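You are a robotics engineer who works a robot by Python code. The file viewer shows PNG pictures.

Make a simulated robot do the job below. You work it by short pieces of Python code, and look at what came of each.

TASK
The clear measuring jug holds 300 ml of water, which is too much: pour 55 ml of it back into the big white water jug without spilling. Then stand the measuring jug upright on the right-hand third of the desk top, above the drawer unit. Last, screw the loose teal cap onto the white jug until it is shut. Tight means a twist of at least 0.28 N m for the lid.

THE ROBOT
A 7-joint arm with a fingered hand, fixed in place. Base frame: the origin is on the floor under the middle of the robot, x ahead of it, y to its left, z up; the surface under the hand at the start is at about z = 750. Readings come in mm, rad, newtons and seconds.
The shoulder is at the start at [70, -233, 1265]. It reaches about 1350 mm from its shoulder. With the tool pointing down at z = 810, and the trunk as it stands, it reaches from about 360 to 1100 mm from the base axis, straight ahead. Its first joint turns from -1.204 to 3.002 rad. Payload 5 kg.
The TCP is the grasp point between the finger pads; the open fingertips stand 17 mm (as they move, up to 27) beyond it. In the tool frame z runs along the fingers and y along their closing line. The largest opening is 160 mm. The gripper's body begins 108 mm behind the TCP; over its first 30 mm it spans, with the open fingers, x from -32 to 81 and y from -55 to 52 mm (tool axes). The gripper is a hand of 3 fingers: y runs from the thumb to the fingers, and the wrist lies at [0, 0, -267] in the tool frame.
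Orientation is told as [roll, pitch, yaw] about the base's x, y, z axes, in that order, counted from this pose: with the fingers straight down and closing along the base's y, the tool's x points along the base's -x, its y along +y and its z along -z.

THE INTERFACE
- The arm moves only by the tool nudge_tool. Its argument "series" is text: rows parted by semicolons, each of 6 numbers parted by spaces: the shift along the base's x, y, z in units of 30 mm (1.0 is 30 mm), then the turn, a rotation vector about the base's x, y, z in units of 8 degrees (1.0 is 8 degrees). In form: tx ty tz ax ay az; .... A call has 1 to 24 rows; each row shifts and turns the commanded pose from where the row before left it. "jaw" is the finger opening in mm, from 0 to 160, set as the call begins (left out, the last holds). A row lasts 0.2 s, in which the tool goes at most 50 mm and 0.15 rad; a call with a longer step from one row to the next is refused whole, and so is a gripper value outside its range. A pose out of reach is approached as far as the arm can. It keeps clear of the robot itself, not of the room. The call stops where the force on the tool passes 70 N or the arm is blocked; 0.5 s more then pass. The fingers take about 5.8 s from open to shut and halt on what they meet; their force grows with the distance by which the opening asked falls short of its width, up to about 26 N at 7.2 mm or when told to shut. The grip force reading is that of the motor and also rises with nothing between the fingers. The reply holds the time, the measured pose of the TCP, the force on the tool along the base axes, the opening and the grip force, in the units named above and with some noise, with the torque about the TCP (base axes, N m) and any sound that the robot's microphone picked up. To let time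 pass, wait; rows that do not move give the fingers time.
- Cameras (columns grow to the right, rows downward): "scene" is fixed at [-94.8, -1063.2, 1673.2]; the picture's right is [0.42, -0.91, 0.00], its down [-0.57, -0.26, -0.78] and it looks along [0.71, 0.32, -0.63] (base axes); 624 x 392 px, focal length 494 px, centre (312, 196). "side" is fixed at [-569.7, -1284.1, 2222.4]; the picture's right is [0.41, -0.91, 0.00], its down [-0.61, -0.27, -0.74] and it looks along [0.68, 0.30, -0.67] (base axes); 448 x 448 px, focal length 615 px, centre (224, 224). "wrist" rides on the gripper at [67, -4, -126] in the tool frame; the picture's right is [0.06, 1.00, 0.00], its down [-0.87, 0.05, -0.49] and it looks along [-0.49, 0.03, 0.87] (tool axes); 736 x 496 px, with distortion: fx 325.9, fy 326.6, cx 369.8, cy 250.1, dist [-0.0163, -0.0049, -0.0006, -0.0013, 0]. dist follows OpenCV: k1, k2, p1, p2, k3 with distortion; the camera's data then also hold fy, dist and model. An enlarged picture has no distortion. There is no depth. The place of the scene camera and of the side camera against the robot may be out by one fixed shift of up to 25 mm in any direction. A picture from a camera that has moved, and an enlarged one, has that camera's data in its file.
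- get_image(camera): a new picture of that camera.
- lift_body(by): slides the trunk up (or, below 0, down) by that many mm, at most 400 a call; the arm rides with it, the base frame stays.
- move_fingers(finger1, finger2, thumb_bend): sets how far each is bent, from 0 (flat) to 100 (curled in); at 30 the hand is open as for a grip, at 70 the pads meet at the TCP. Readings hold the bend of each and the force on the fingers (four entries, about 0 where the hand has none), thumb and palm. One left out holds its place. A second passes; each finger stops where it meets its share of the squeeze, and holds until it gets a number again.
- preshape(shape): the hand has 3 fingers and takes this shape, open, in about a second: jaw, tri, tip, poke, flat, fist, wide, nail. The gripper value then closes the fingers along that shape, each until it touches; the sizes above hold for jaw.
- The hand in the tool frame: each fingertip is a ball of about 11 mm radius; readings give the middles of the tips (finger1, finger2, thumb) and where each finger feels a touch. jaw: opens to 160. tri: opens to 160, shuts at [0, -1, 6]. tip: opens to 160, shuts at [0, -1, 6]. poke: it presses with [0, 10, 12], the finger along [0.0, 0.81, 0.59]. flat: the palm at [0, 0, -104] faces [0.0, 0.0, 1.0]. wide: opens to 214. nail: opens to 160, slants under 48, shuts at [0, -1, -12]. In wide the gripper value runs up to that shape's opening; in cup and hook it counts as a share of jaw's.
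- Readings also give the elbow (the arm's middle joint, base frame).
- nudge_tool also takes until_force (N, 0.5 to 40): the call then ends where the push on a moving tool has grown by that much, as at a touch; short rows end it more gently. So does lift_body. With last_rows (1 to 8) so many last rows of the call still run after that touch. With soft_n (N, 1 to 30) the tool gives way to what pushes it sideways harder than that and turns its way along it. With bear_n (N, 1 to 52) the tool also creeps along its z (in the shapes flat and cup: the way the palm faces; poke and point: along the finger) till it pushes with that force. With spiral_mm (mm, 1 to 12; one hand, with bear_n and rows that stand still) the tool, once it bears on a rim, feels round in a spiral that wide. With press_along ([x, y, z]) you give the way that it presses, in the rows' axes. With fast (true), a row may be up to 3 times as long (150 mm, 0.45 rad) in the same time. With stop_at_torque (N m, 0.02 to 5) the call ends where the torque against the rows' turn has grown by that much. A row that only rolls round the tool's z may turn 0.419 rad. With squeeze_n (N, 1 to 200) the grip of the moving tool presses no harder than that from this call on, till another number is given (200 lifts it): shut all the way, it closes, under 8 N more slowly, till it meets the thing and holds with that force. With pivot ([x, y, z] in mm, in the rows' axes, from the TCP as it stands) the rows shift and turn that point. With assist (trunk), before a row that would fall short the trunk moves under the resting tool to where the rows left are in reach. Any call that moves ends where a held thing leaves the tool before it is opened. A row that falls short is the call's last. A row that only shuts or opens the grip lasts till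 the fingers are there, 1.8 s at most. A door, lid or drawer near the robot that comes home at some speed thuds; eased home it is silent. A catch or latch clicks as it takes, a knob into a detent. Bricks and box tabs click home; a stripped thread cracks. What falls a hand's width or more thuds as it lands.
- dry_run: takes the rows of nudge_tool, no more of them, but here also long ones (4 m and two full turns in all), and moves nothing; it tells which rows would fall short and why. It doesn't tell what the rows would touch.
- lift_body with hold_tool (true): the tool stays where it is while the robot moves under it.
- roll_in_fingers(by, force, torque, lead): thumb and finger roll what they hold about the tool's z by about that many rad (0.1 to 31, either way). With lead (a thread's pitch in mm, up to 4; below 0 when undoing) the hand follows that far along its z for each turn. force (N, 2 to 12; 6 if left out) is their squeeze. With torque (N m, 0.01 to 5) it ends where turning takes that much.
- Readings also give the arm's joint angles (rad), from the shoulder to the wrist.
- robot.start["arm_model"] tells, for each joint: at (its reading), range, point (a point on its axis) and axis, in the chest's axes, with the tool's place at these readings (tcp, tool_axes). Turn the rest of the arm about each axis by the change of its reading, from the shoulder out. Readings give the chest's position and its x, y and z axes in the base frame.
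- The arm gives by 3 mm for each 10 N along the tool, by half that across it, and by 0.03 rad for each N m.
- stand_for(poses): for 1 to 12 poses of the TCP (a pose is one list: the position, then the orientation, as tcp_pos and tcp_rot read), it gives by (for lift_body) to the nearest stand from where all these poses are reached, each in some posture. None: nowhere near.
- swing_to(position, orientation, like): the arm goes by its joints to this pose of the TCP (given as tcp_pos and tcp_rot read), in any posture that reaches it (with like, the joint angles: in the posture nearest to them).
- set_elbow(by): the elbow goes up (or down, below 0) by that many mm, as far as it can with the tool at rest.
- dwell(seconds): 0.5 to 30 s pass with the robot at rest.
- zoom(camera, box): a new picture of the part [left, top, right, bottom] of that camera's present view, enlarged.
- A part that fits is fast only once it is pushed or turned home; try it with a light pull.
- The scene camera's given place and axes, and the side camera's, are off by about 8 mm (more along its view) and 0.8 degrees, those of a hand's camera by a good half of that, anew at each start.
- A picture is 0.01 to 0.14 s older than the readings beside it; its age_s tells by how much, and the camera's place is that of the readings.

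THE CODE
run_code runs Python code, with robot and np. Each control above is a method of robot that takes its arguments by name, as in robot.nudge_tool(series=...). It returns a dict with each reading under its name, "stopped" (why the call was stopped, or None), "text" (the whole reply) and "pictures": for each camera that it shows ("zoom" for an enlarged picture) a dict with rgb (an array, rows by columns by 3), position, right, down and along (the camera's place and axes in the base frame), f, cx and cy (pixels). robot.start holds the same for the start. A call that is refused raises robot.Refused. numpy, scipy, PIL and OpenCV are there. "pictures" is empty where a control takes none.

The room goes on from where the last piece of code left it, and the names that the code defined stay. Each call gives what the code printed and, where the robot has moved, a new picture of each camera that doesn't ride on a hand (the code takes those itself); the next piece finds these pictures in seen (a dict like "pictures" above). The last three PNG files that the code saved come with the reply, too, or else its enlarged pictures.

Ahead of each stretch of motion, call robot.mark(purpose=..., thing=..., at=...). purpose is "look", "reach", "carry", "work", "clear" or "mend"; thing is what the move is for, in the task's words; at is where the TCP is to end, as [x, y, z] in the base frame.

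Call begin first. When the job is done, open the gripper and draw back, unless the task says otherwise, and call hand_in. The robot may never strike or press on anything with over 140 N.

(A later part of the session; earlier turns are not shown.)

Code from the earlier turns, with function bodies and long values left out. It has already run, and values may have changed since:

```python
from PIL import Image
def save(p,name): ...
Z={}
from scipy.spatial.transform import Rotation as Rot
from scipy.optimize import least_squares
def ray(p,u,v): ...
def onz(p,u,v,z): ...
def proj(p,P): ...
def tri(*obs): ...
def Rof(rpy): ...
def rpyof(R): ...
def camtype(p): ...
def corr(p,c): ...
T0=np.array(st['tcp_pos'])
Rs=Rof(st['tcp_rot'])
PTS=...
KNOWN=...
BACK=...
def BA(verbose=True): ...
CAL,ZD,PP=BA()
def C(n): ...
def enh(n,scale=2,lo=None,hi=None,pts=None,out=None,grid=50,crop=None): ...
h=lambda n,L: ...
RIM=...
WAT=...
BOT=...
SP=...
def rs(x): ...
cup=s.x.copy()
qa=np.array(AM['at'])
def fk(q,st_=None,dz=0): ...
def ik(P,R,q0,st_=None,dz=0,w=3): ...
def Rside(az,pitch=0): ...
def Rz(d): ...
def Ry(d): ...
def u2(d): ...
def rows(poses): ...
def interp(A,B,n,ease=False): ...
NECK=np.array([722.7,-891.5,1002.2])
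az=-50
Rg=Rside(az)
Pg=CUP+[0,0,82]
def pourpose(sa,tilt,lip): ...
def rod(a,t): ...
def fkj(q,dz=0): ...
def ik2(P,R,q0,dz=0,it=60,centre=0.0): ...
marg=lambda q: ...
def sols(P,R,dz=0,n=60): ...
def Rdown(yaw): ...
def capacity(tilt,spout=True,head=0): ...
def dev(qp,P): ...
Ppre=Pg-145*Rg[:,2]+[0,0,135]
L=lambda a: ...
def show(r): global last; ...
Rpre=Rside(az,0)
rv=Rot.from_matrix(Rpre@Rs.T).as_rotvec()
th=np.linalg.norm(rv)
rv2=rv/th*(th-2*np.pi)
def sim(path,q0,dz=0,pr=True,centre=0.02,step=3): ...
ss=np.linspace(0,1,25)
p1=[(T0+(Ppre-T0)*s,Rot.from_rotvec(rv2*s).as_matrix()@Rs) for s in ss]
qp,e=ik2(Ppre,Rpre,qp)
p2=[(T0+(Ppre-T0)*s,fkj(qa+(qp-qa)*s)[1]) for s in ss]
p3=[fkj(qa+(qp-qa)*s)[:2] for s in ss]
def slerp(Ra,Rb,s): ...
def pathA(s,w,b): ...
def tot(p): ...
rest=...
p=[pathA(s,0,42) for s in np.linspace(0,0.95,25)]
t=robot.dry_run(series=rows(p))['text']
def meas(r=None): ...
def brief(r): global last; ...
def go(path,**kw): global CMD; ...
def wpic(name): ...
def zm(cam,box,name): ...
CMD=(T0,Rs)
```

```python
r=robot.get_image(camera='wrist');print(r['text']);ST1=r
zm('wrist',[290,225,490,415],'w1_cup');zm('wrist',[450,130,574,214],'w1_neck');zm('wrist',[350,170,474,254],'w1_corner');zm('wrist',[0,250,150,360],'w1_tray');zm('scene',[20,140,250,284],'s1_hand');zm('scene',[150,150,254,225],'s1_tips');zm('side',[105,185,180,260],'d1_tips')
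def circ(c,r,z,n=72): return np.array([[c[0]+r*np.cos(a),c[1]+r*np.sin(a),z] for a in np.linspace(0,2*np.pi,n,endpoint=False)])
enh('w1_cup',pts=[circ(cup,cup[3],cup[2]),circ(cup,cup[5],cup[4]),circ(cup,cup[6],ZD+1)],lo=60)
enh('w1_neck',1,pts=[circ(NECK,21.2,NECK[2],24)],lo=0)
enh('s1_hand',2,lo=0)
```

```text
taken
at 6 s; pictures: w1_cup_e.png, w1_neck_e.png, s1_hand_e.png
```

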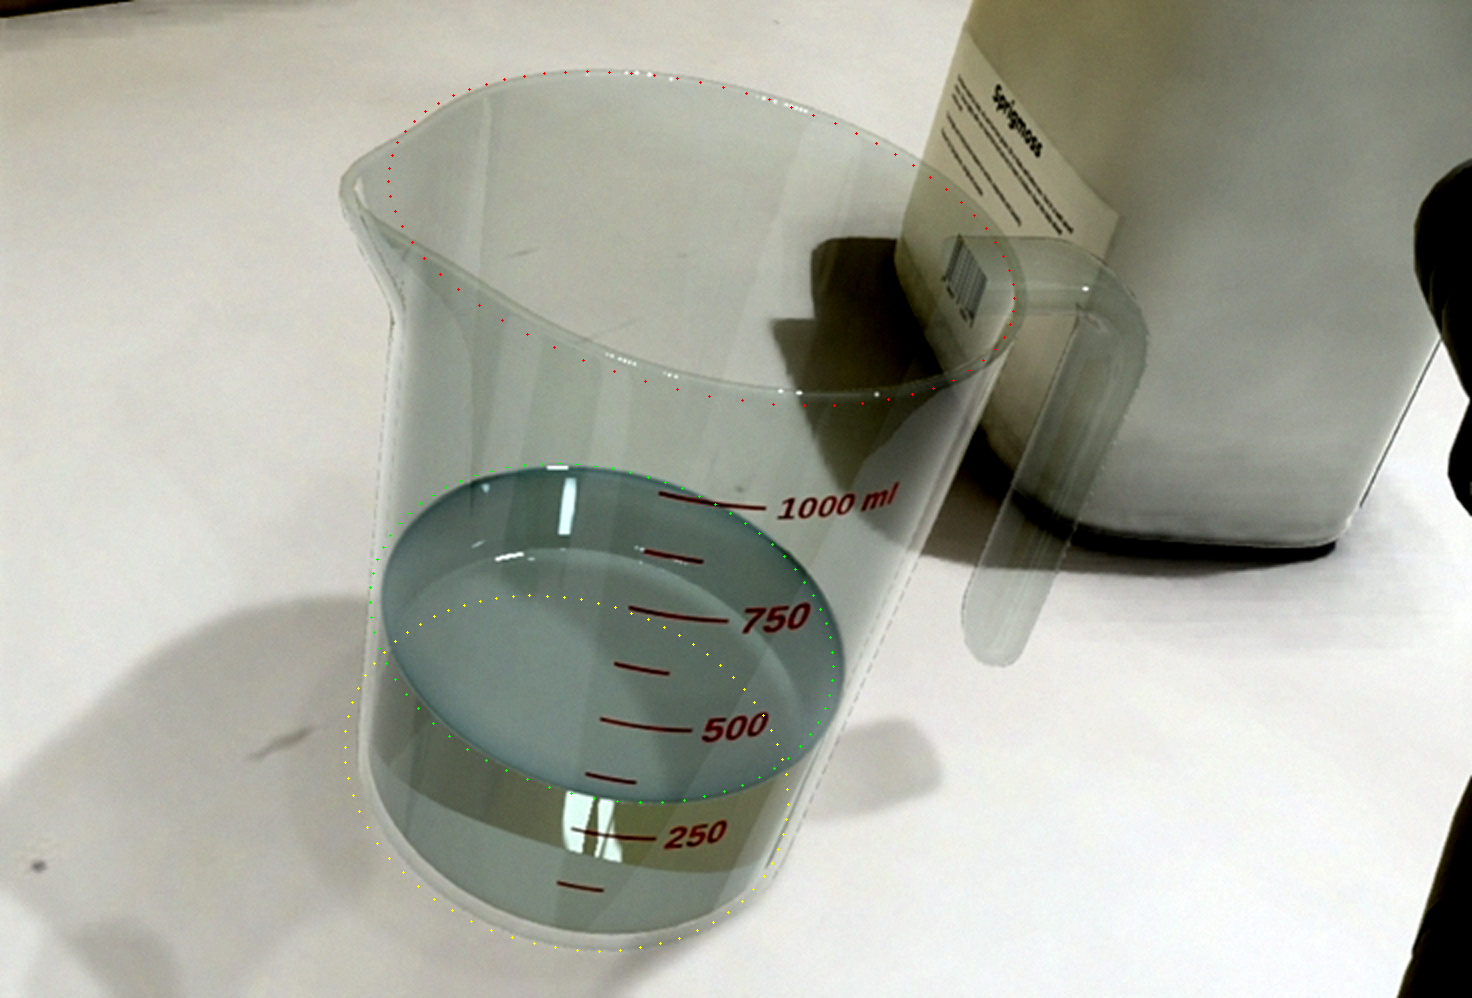

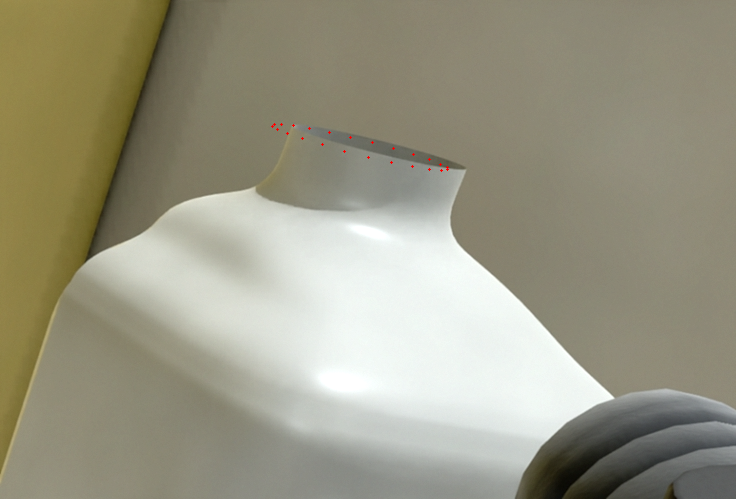

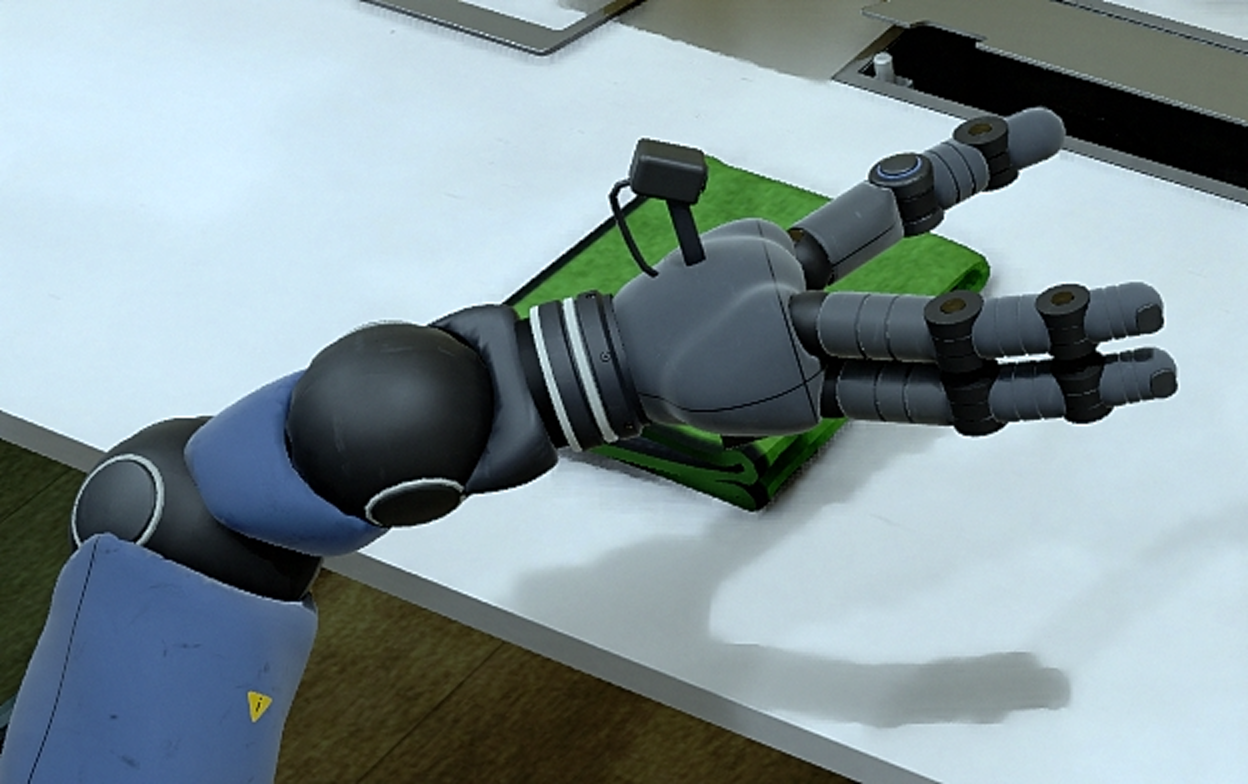

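```python
Image.fromarray(np.hstack([Z['w1_corner']['rgb'],Z['w1_tray']['rgb']])).save('a.png');enh('s1_tips',1,lo=0);enh('d1_tips',1,lo=0)
```

```text
at 6 s; pictures: a.png, s1_tips_e.png, d1_tips_e.png
```

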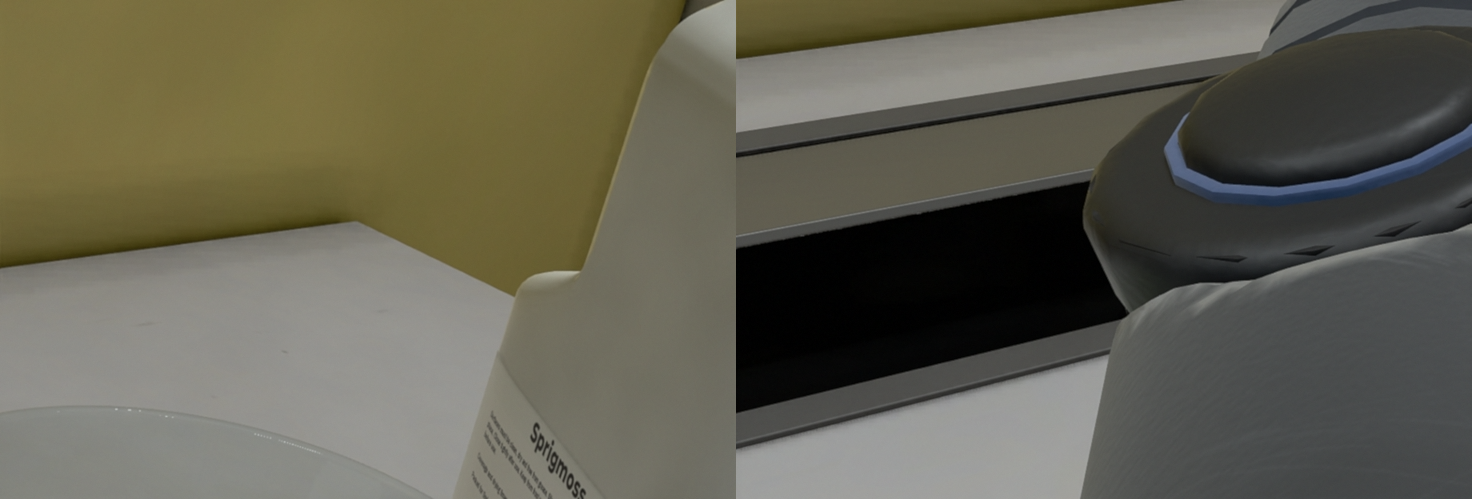

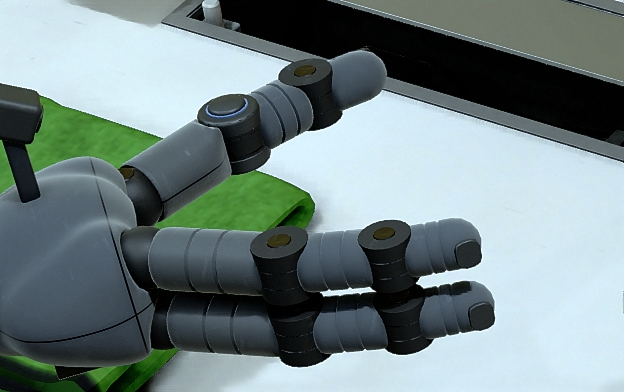

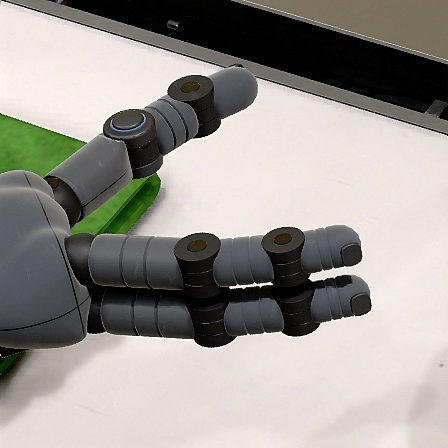

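```python
W0=robot.start['pictures']['wrist']
Mc=lambda p:Rot.from_matrix(np.stack([p['right'],p['down'],p['along']],1)).as_matrix()
Rtc=Rs.T@Mc(W0);Ptc=Rs.T@(W0['position']-T0);print(Ptc,Rtc)
def toolof(p):
    R=Mc(p)@Rtc.T;return np.array(p['position'])-R@Ptc,R
for n in('w0','w_cup','w1','w1_cup','w1_neck'):
    P,R=toolof(Z[n]);print(n,P,np.degrees(Rot.from_matrix(R@(CMD[1] if '1' in n else Rs).T).as_rotvec()))
P1,R1=toolof(Z['w1_cup']);tp=P1+np.array(last['fingertips'])@R1.T
KNOWN+=[('s1_tips',456,243,tp[0]),('s1_tips',469,306,tp[1]),('s1_tips',361,75,tp[2]),('d1_tips',338,247,tp[0]),('d1_tips',349,296,tp[1]),('d1_tips',235,88,tp[2])]
PTS['dBR'][0].append(('w1_corner',357,221));PTS['neck'][0].append(('w1_neck',379.5,147))
BACK+=[('w1_tray',0,58)]
PTS['m1000a']=([('w1_cup',659/2,494/2),('w_cup',900/2,372/2)],None)
PTS['m1000b']=([('w1_cup',765/2,509/2),('w_cup',813/2,302/2),('s_cup',419/2,347/2),('d_cup',234/2,430/2)],None)
PTS['m250a']=([('w1_cup',572/2,829/2),('w_cup',1128/2,353/2)],None)
CAL,ZD,PP=BA()
RIM+=h('w1_cup',[(490,85),(600,68),(750,89),(860,122),(960,183),(1027,290),(990,362),(880,398),(750,394),(620,366),(520,321)])
WAT=[w for w in WAT if w!=('s_cup',300,290)]+h('w1_cup',[(381,600),(420,515),(490,475),(560,465),(660,483),(770,535),(846,675),(790,765),(650,801),(520,772),(430,705)])
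BOT+=h('w1_cup',[(360,775),(400,855),(480,920),(600,950),(700,935),(760,890)])
s=least_squares(rs,cup);print(s.x,s.fun);cup=s.x.copy()
SP+=h('w1_cup',[(400,135),(360,156),(339,187),(355,215)])
for n,u,v in SP:
    X=onz(C(n),u,v,cup[2])[:2]-cup[:2];print(n,round(np.degrees(np.arctan2(X[1],X[0])),1),round(np.linalg.norm(X),1),end=' | ')
X,e=tri((C('s_cup'),783/2,675/2),(C('d_cup'),612/2,757/2),(C('w_cup'),590/2,260/2),(C('w1_cup'),997/2,630/2));d=X[:2]-cup[:2];print('\nhandle end',X,e,np.degrees(np.arctan2(d[1],d[0]))+180,np.linalg.norm(d))
```

```text
[  65.14   -4.9  -126.37] [[ 0.07 -0.87 -0.49]
 [ 1.    0.06  0.03]
 [ 0.   -0.49  0.87]]
w0 [ 658.  -223.2 1237.5] [-0.  0.  0.]
w_cup [ 658.  -223.2 1237.5] [-0.  0.  0.]
w1 [ 612.55 -504.78  982.76] [ 0.22  0.08 -0.17]
w1_cup [ 612.55 -504.78  982.76] [ 0.22  0.08 -0.17]
w1_neck [ 612.55 -504.78  982.76] [ 0.22  0.08 -0.17]
cost 13.98533978210673 142 67
[[-5.09 -5.05 11.26 -1.08  0.07 -0.46]
 [-4.37 -1.12 11.64 -0.25 -0.19 -0.22]
 [ 0.92  0.48 -7.59  0.71  0.19 -0.18]] [   5.96    7.48   -3.54  750.32  495.86 1098.54   -0.  ] [5.28 4.42 5.27 1.36 0.92 1.78 0.  ]
tFR [ 912.71 -505.89  751.35] [1.25 0.73 1.37]
tFL [ 911.28 -107.83  751.29] [1.56 0.92 1.44]
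tBL [1050.16 -107.66  751.31] [1.93 0.92 1.48]
tBR [1051.22 -505.42  751.44] [1.61 0.79 1.41]
pR [ 931.94 -468.49  760.92] [1.33 0.7  1.44]
pL [ 930.14 -133.03  761.8 ] [1.72 0.98 1.77]
cl [ 608.47 -100.2   772.21] [1.   1.06 1.47]
dBR [ 1100.12 -1206.7    750.2 ] [2.14 2.55 1.42]
cap [  517.66 -1081.26   771.64] [4.1  1.94 5.8 ]
neck [ 719.67 -892.78 1005.7 ] [1.03 1.41 0.95]
mon [ 979.94  -90.37 1121.81] [4.22 3.39 2.55]
m1000a [ 658.14 -586.24  871.94] [1.09 1.68 2.08]
m1000b [ 645.7  -599.09  872.69] [0.76 0.79 1.03]
m250a [ 661.66 -590.87  787.4 ] [1.16 1.92 2.83]
[-0.77 -0.41  0.98  0.31  0.18 -0.17  0.05 -0.45 -0.06  0.27  0.1  -0.14  0.16 -0.06  0.01  0.56 -0.77 -0.07 -0.58  0.7  -0.02 -0.06  0.61  0.05
 -0.05  0.11  0.35  0.24  0.03  0.18 -0.02 -0.21  0.   -0.04  0.16  0.13  0.09 -0.35  0.16 -0.29  0.17 -0.28  0.18  0.25  0.29 -0.17  0.04  0.09
 -0.16  0.21 -0.02 -0.57 -0.24  0.12 -0.14 -0.12  0.14  0.12 -0.25 -0.12  0.33 -0.05 -0.06  0.6  -0.41 -0.6   0.42 -0.11  0.05 -0.09 -0.02  0.17
 -0.09  0.27 -0.19 -0.13  0.58  0.31 -0.74 -0.09  0.05 -0.09 -0.    0.26  0.47  0.21  0.57 -0.54 -0.8  -0.98 -0.5  -0.17 -0.15 -0.47  0.16 -0.03
 -0.04  0.43 -0.16  0.04 -0.17 -0.03 -0.04  0.62 -0.08  0.13 -0.04 -0.18  0.21 -0.27 -0.23  0.55  0.44 -0.16 -0.5   0.02 -0.07  0.22 -0.51  0.57
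 -0.15 -0.49  0.27 -2.09  0.14 -0.9   0.01  0.39  0.33 -0.48 -0.36 -0.43  0.31  0.16 -1.52  2.07  0.54 -0.53  0.5   0.62 -0.3   0.08]
[ 694.95 -632.04  895.37   60.02  794.     50.56   49.81] [ 0.3   1.44  0.16 -0.63  1.61  0.02 -0.59 -0.96 -1.15 -1.09 -0.07  0.52 -0.4  -1.47  0.16  0.63 -0.23 -0.23 -0.62 -0.6  -0.78 -1.34 -0.45  0.04
  0.1   0.46 -0.22  0.36 -0.22  0.76  0.06  2.37  0.99 -0.82 -0.64 -0.23 -0.03  1.29  1.52  0.54  0.1   0.49 -0.65 -0.01 -0.46 -0.08 -0.57 -0.42
 -0.47 -1.15 -0.06 -0.15  0.42  0.14  0.09 -0.08  0.77  0.44  0.52  0.37  0.4   0.22  1.43  0.35  0.19  0.1   0.59  0.48 -1.17  0.3  -0.04 -0.87
 -0.9  -0.24 -0.63  0.55  1.09  0.88  0.98 -0.07  0.08 -0.29 -0.08 -0.07  0.04 -0.27 -0.25 -0.11 -0.24 -0.26  0.29 -0.23 -0.15 -0.71 -0.35 -0.82]
s_cup 97.9 59.5 | s_cup 80.3 63.6 | s_cup 70.0 68.8 | s_cup 62.1 71.7 | s_cup 54.5 70.1 | s_cup 42.9 63.6 | s_cup 26.5 59.7 | d_cup 99.3 59.1 | d_cup 79.7 63.7 | d_cup 69.2 69.1 | d_cup 61.0 71.7 | d_cup 52.2 68.5 | d_cup 38.2 61.5 | d_cup 22.0 59.4 | w_cup 42.1 63.6 | w_cup 53.0 69.7 | w_cup 59.8 72.7 | w_cup 67.6 72.9 | w1_cup 39.9 62.6 | w1_cup 49.9 68.4 | w1_cup 60.1 72.1 | w1_cup 67.8 70.8 | 
handle end [ 648.71 -713.59  786.63] [0.8, 0.4, 1.2, 0.9] 60.44439831345345 93.74401621618932
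at 6 s; pictures: none, as the robot has not moved
```

```python
CUP=np.array([cup[0],cup[1],ZD]);SPA=60.6;NECK=PP['neck'].copy();HC=cup[2]-ZD;LIP=np.array([72,0,HC])
az=-51.5;Rg=Rside(az);Pg=CUP+[0,0,83]-9*Rg[:,2]
def bez(ctrl,Ra,Rb,n,ease='out',rs_=(0,1)):
    from math import comb
    ctrl=np.array(ctrl,float);m=len(ctrl)-1
    tt=np.linspace(0,1,400);Cv=sum(comb(m,k)*((1-tt)**(m-k)*tt**k)[:,None]*ctrl[k] for k in range(m+1))
    al=np.r_[0,np.cumsum(np.linalg.norm(np.diff(Cv,axis=0),axis=1))];al/=al[-1];o=[]
    for i in range(1,n+1):
        s=i/n;e={'out':1-(1-s)**1.7,'both':s*s*(3-2*s),'in':s**1.7,None:s}[ease]
        k=np.clip((s-rs_[0])/(rs_[1]-rs_[0]),0,1)
        if ease=='both':k=k*k*(3-2*k)
        o.append((np.array([np.interp(e,al,Cv[:,j]) for j in range(3)]),slerp(Ra,Rb,k)))
    return o
zg=Rg[:,2]
p=bez([CMD[0],Pg-135*zg+[0,0,25],Pg-100*zg,Pg],CMD[1],Rg,16,'out',(0,.4))
t=robot.dry_run(series=rows([CMD]+p))['text'];print(t)
robot.mark(purpose='reach',thing='clear measuring jug',at=L(Pg))
if t.startswith('every'):
    r=go(p+[p[-1]]*3);print(r['text']);wpic('w2');zm('scene',[190,170,360,280],'s2')
```

```text
every row is in reach
fingertips at the last pose, as now bent (base frame): [[622.0, -684.0, 850.0], [622.0, -684.0, 820.0], [764.0, -570.0, 835.0]]
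t 9.9 stopped None pos [ 687.3 -619.6  841.1] err [-2.05  5.4   7.78] [ 0.3  -0.34  0.07] F [-1.0, -0.8, -0.2] T [0.0, 0.05, 0.01] w 159.7 gf 0.0 q [-0.096, 0.325, -0.07, 1.962, 1.058, -0.407, 1.51] elb [55.2, -409.5, 734.8] chest [-3.7, -0.4, 1264.0]
t: 9.9
tcp_pos: [687.3, -619.6, 841.1]
tcp_rot: [-1.521, 1.563, 0.723]
ft_force: [-1.0, -0.8, -0.2]
mean force: [0.4, 0.09, 0.25]
torque: [0.0, 0.05, 0.01]
grip_width: 159.7
grip_force: 0.0
shape: jaw
bend: [30.0, 30.0, 30.0]
finger forces: [0.1, 0.0, 0.0, 0.0, 0.0, 0.0]
fingertips: [[15.2, 90.1, 5.6], [-15.3, 90.3, 6.2], [-0.3, -91.3, 5.2]]
joint angles: [-0.096, 0.325, -0.07, 1.962, 1.058, -0.407, 1.51]
elbow: [55.2, -409.5, 734.8]
joints allow a turn about the tool's z of: [1.571, -4.538]
the forearm leant on something, up to 63 N
trunk travel left (down, up): [-655.0, 285.0]
chest position: [-3.7, -0.4, 1264.0]
chest axes: [[1.0, 0.0003, 0.0032], [-0.0003, 1.0, -0.0002], [-0.0032, 0.0002, 1.0]]
hardest press of base, trunk or arm so far: 63 N
at 10 s; hardest press of base, trunk or arm so far: 63 N; pictures: scene, side, w2.png, s2.png
```

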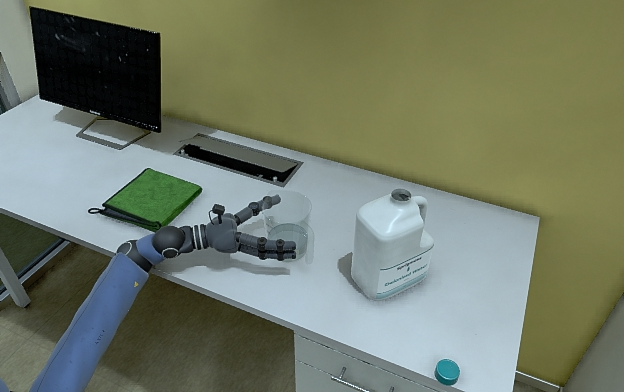

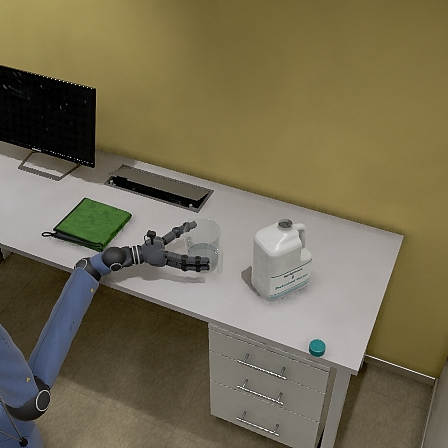

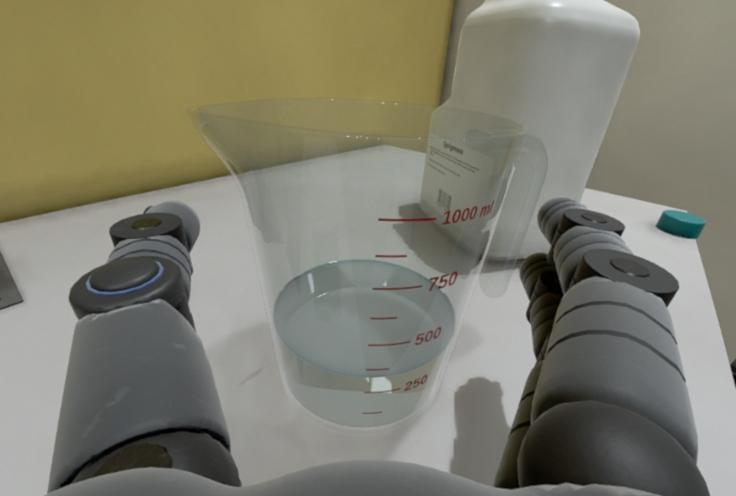

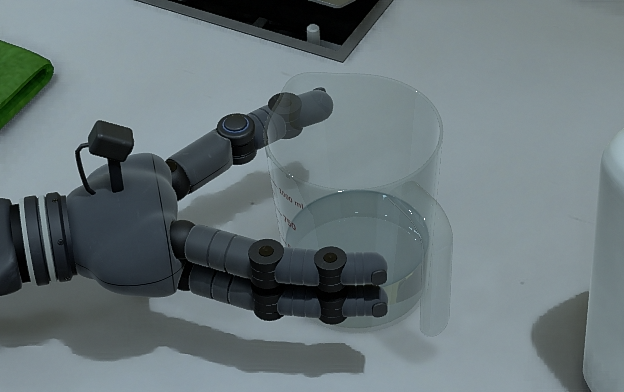

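```python
PIT=11
Rg=Rside(az,PIT);Pg=CUP+[0,0,87]-9*u2(az)
robot.mark(purpose='mend',thing='clear measuring jug',at=L(Pg))
p=interp(CMD,(Pg,Rg),3)
r=go(p+[p[-1]]*3);print(r['text']);wpic('w3');zm('scene',[90,170,340,320],'s3')
enh('w3',2,pts=[circ(cup,cup[3],cup[2]),circ(cup,cup[5],cup[4]),circ(cup,cup[6],ZD+1),circ(PP['cap'],24,PP['cap'][2],16)],lo=0)
```

```text
t 12.0 stopped None pos [ 687.6 -623.4  839.3] err [-1.75  1.6   1.98] [0.29 0.26 0.25] F [-0.3, -0.7, -0.4] T [-0.01, -0.02, -0.02] w 159.7 gf 0.0 q [-0.058, 0.305, -0.026, 2.042, 1.087, -0.661, 1.372] elb [77.8, -399.0, 729.1] chest [2.2, -5.7, 1265.7]
t: 12.0
tcp_pos: [687.6, -623.4, 839.3]
tcp_rot: [0.002, 1.372, 2.249]
ft_force: [-0.3, -0.7, -0.4]
mean force: [-0.03, -0.25, -0.06]
torque: [-0.01, -0.02, -0.02]
grip_width: 159.7
grip_force: 0.0
shape: jaw
bend: [30.0, 30.0, 30.0]
finger forces: [0.1, 0.0, 0.1, 0.0, 0.0, 0.0]
fingertips: [[15.2, 90.1, 5.6], [-15.3, 90.3, 6.2], [-0.3, -91.3, 5.2]]
joint angles: [-0.058, 0.305, -0.026, 2.042, 1.087, -0.661, 1.372]
elbow: [77.8, -399.0, 729.1]
joints allow a turn about the tool's z of: [1.745, -4.538]
the forearm leant on something, up to 64 N
trunk travel left (down, up): [-655.0, 285.0]
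chest position: [2.2, -5.7, 1265.7]
chest axes: [[1.0, 0.0, -0.0021], [0.0, 1.0, 0.0039], [0.0021, -0.0039, 1.0]]
hardest press of base, trunk or arm so far: 64 N
at 12 s; hardest press of base, trunk or arm so far: 64 N; pictures: scene, side, w3.png, s3.png, w3_e.png
```

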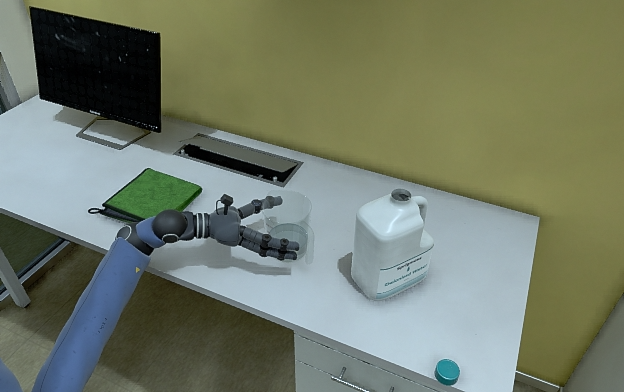

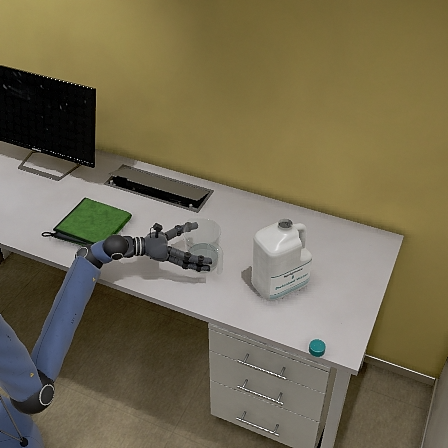

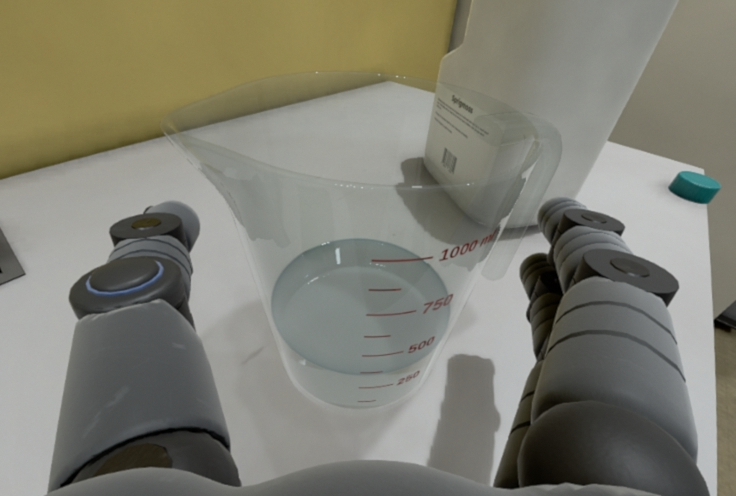

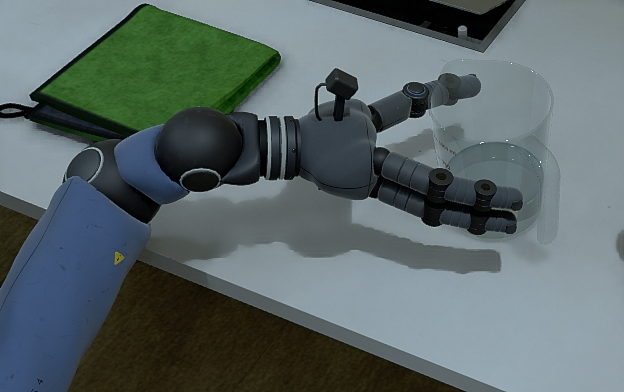

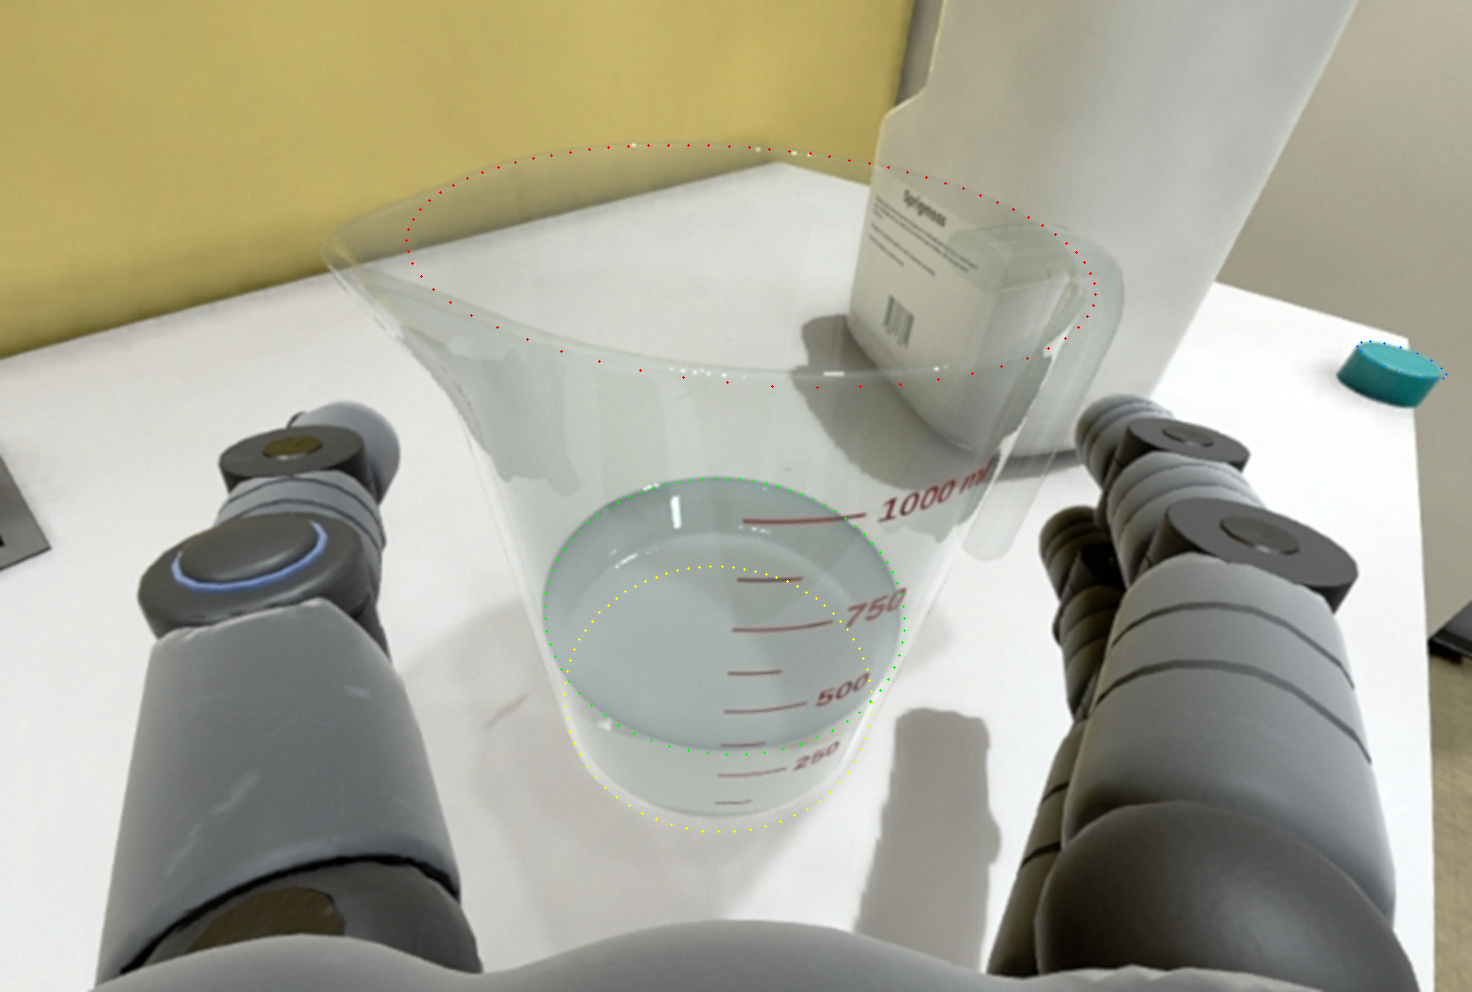

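```python
zm('wrist',[630,145,736,225],'w3_cap');zm('wrist',[340,50,440,118],'w3_corner');zm('wrist',[0,230,100,298],'w3_tray');zm('wrist',[140,50,600,420],'w3_cup')
robot.mark(purpose='reach',thing='clear measuring jug',at=L(Pg))
r=go([CMD],jaw=85,squeeze_n=22)
if r['grip_force']<15: r=go([CMD]*2)
print(r['text']);wpic('w4')
Image.fromarray(np.vstack([np.hstack([Z['w3_cap']['rgb'],Z['w3_corner']['rgb']]),np.hstack([Z['w3_tray']['rgb'],Z['w3_cup']['rgb']])])).save('a.png')
zm('scene',[215,175,335,275],'s4')
```

```text
t 13.7 stopped None pos [ 687.9 -623.3  839.1] err [-1.45  1.7   1.78] [0.28 0.28 0.13] F [0.8, 0.7, -0.4] T [0.01, 0.05, -0.07] w 107.7 gf 21.9 q [-0.058, 0.305, -0.026, 2.042, 1.087, -0.661, 1.372] elb [77.8, -399.0, 729.1] chest [2.4, -5.6, 1265.7]
t: 13.7
tcp_pos: [687.9, -623.3, 839.1]
tcp_rot: [0.004, 1.372, 2.249]
ft_force: [0.8, 0.7, -0.4]
mean force: [-0.3, -0.12, 0.1]
torque: [0.01, 0.05, -0.07]
grip_width: 107.7
grip_force: 21.9
shape: jaw
bend: [43.0, 45.0, 42.0]
finger forces: [13.2, 10.6, 0.0, 0.0, 24.3, 0.0]
fingertips: [[15.1, 63.7, 5.4], [-15.0, 60.9, 7.6], [-0.2, -69.3, 4.7]]
touch: [[15.9, 55.7, 6.4], [-14.4, 53.2, 7.6], [0.9, -60.9, -6.8]]
joint angles: [-0.058, 0.305, -0.026, 2.042, 1.087, -0.661, 1.372]
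elbow: [77.8, -399.0, 729.1]
joints allow a turn about the tool's z of: [1.745, -4.538]
trunk travel left (down, up): [-655.0, 285.0]
chest position: [2.4, -5.6, 1265.7]
chest axes: [[1.0, 0.0001, -0.0022], [-0.0001, 1.0, 0.0038], [0.0022, -0.0038, 1.0]]
hardest press of base, trunk or arm so far: 64 N
at 14 s; hardest press of base, trunk or arm so far: 64 N; pictures: scene, side, w4.png, a.png, s4.png
```

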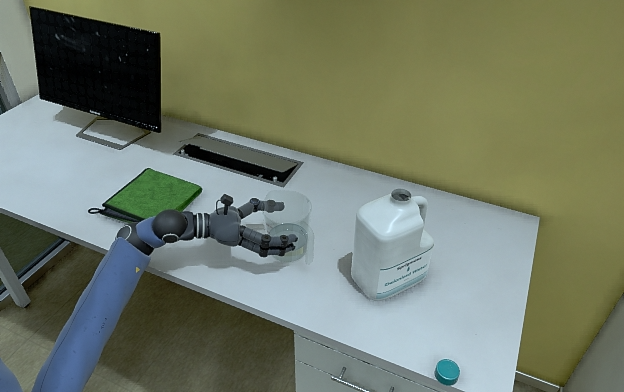

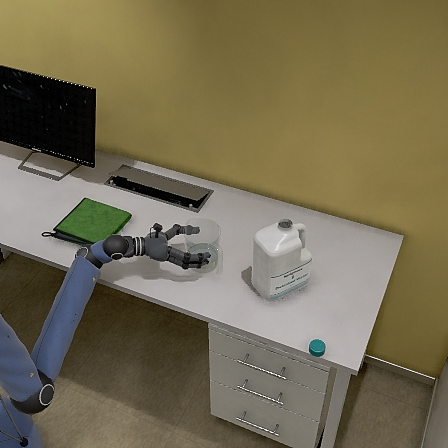

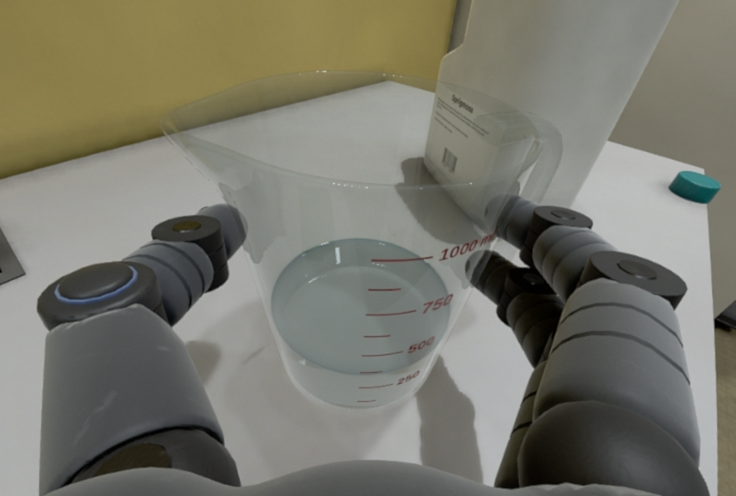

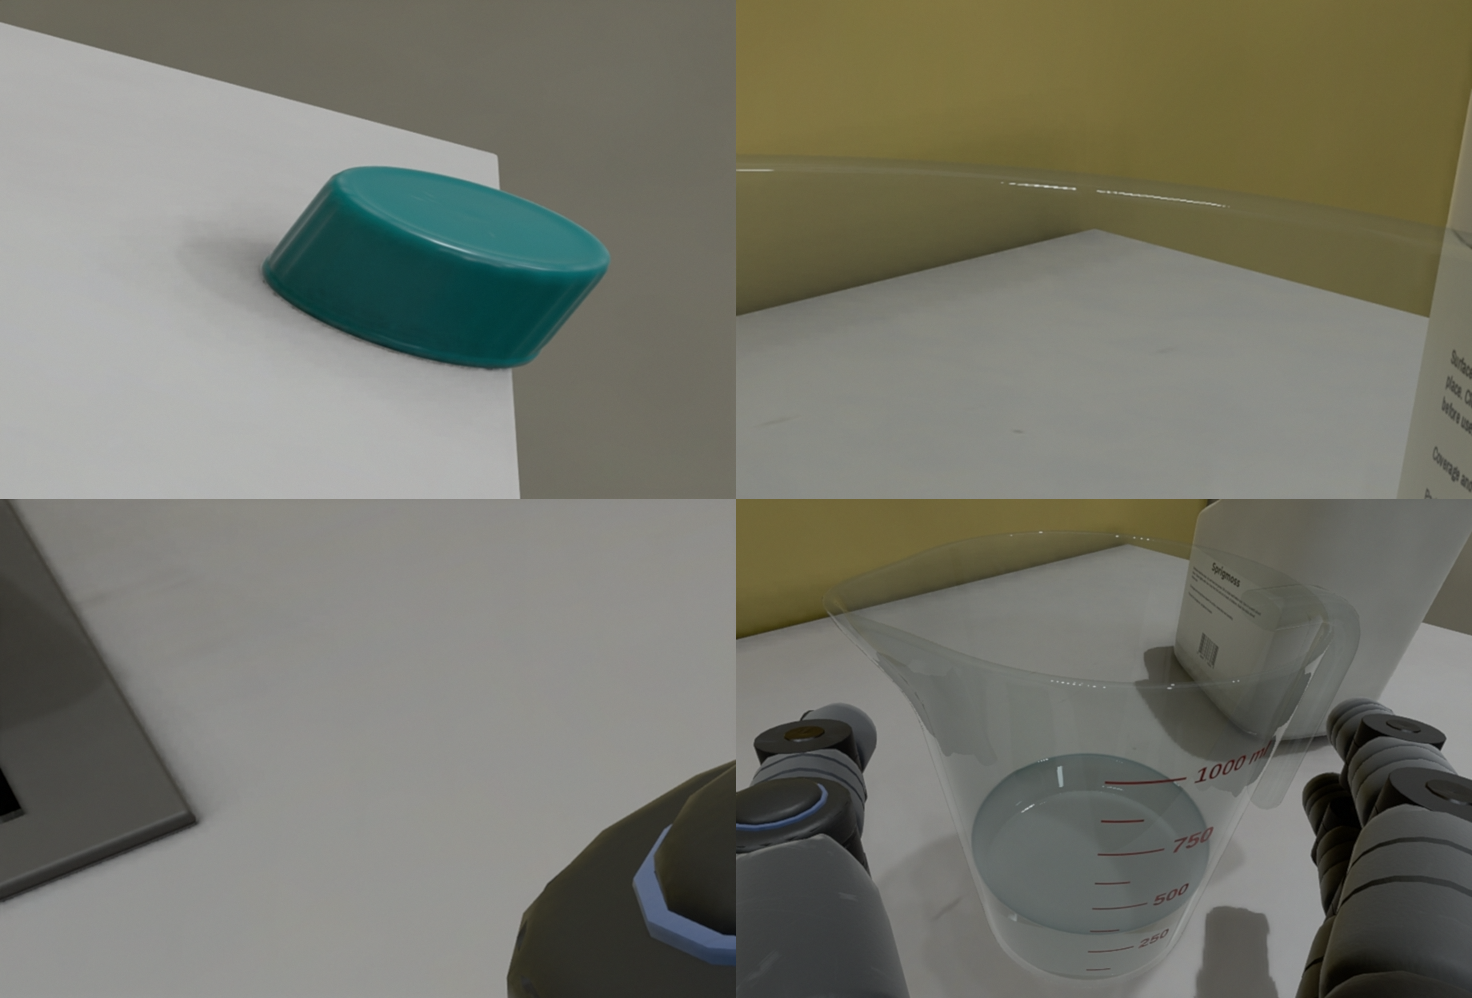

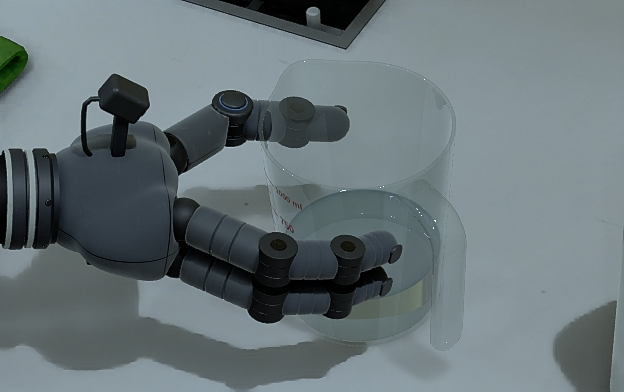

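```python
PTS['cap'][0].append(('w3_cap',472,217));PTS['dFR']=([('w3_cap',497,154),('d_cap',377,305)],0)
PTS['dBR'][0].append(('w3_corner',360,229));PTS['tFR'][0].append(('w3_tray',195,319))
PTS['m1000a'][0].append(('w3_cup',369,283.5));PTS['m1000b'][0].append(('w3_cup',450,279.5));PTS['m250a'][0].append(('w3_cup',352,452.5))
PTS['m1000a'][0].append(('w2',378,220));PTS['m1000b'][0].append(('w2',436.5,220));PTS['m250a'][0].append(('w2',364,393))
CAL,ZD,PP=BA()
zm('wrist',[140,55,360,205],'w4_a');zm('wrist',[350,55,570,205],'w4_b');zm('wrist',[225,228,505,418],'w4_c')
enh('w4_a',2,lo=40);enh('w4_b',2,lo=40);enh('w4_c',2,lo=60)
```

```text
cost 21.902739297346677 165 70
[[-4.54 -5.14  9.78 -1.09  0.08 -0.48]
 [-3.82 -1.54  9.1  -0.26 -0.18 -0.24]
 [ 0.73  0.94 -7.55  0.74  0.2  -0.2 ]] [   5.23    6.59   -2.35  749.65  495.91 1099.43   -0.  ] [4.98 4.26 4.91 1.01 0.86 1.25 0.  ]
tFR [ 913.4  -506.38  750.76] [1.01 0.42 1.03]
tFL [ 911.76 -107.72  750.6 ] [1.32 0.78 1.09]
tBL [1050.8  -107.54  750.62] [1.55 0.78 1.12]
tBR [1052.05 -505.77  750.74] [1.2  0.59 1.09]
pR [ 932.62 -468.8   760.2 ] [1.1  0.55 1.2 ]
pL [ 930.72 -132.91  761.03] [1.46 0.87 1.48]
cl [ 608.6  -100.07  771.47] [0.9  0.92 1.25]
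dBR [ 1101.16 -1208.17   749.65] [1.52 1.57 1.07]
cap [  517.63 -1082.57   771.48] [1.01 1.16 1.08]
neck [ 720.1  -893.68 1005.5 ] [0.96 0.88 0.84]
mon [ 980.59  -90.06 1121.57] [4.03 3.28 2.5 ]
m1000a [ 658.54 -586.87  871.38] [0.87 1.02 1.23]
m1000b [ 645.99 -599.61  872.05] [0.69 0.54 0.83]
m250a [ 662.1  -591.56  786.26] [0.88 1.11 1.83]
dFR [  498.3  -1210.35   749.57] [1.16 1.43 1.05]
[-0.59 -0.55  1.15  0.18 -0.13 -0.01 -0.06  0.88  0.22 -0.48 -0.1   0.27  0.04 -0.18  0.1  -0.1  -0.04  0.54 -0.8  -0.11 -0.67  0.7  -0.07 -0.12
  0.62 -0.01 -0.05 -0.    0.44  0.17  0.03  0.19 -0.04 -0.2  -0.01 -0.01  0.16  0.14  0.1  -0.37  0.18 -0.31  0.24 -0.28  0.22  0.24  0.37 -0.23
  0.04  0.16 -0.1   0.37 -0.06 -0.53 -0.16  0.06 -0.    0.19 -0.2  -0.16  0.16  0.02  0.05  0.13 -0.22 -0.14  0.44 -0.11 -0.19  0.6  -0.41 -0.59
  0.42  0.17 -0.46 -0.15 -0.09  1.14  0.5  -1.44  0.11  0.33 -0.34  0.49 -0.41 -0.06  0.79  0.33 -0.5   1.28  0.49 -1.7  -0.71  0.05 -0.11  0.24
  0.01  1.45  0.17 -1.27 -0.21  0.21  0.22  0.2  -0.36 -0.16  0.28  0.51  0.22  0.61 -0.62 -0.74 -1.05 -0.41 -0.1  -0.38 -0.72  0.04 -0.29 -0.19
  0.2  -0.26 -0.23 -0.27 -0.31 -0.16  0.4  -0.16  0.05 -0.14 -0.17  0.21 -0.2  -0.12  0.64  0.36 -0.12 -0.45  0.07  0.    0.3  -0.48  0.31 -0.14
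 -0.45  0.27 -2.12  0.15 -0.93  0.01  0.35  0.22 -0.51 -0.35 -0.46  0.24  0.31 -1.51  2.14  0.59 -0.57  0.44  0.55 -0.2  -0.09]
at 14 s; hardest press of base, trunk or arm so far: 64 N; pictures: w4_a_e.png, w4_b_e.png, w4_c_e.png
```

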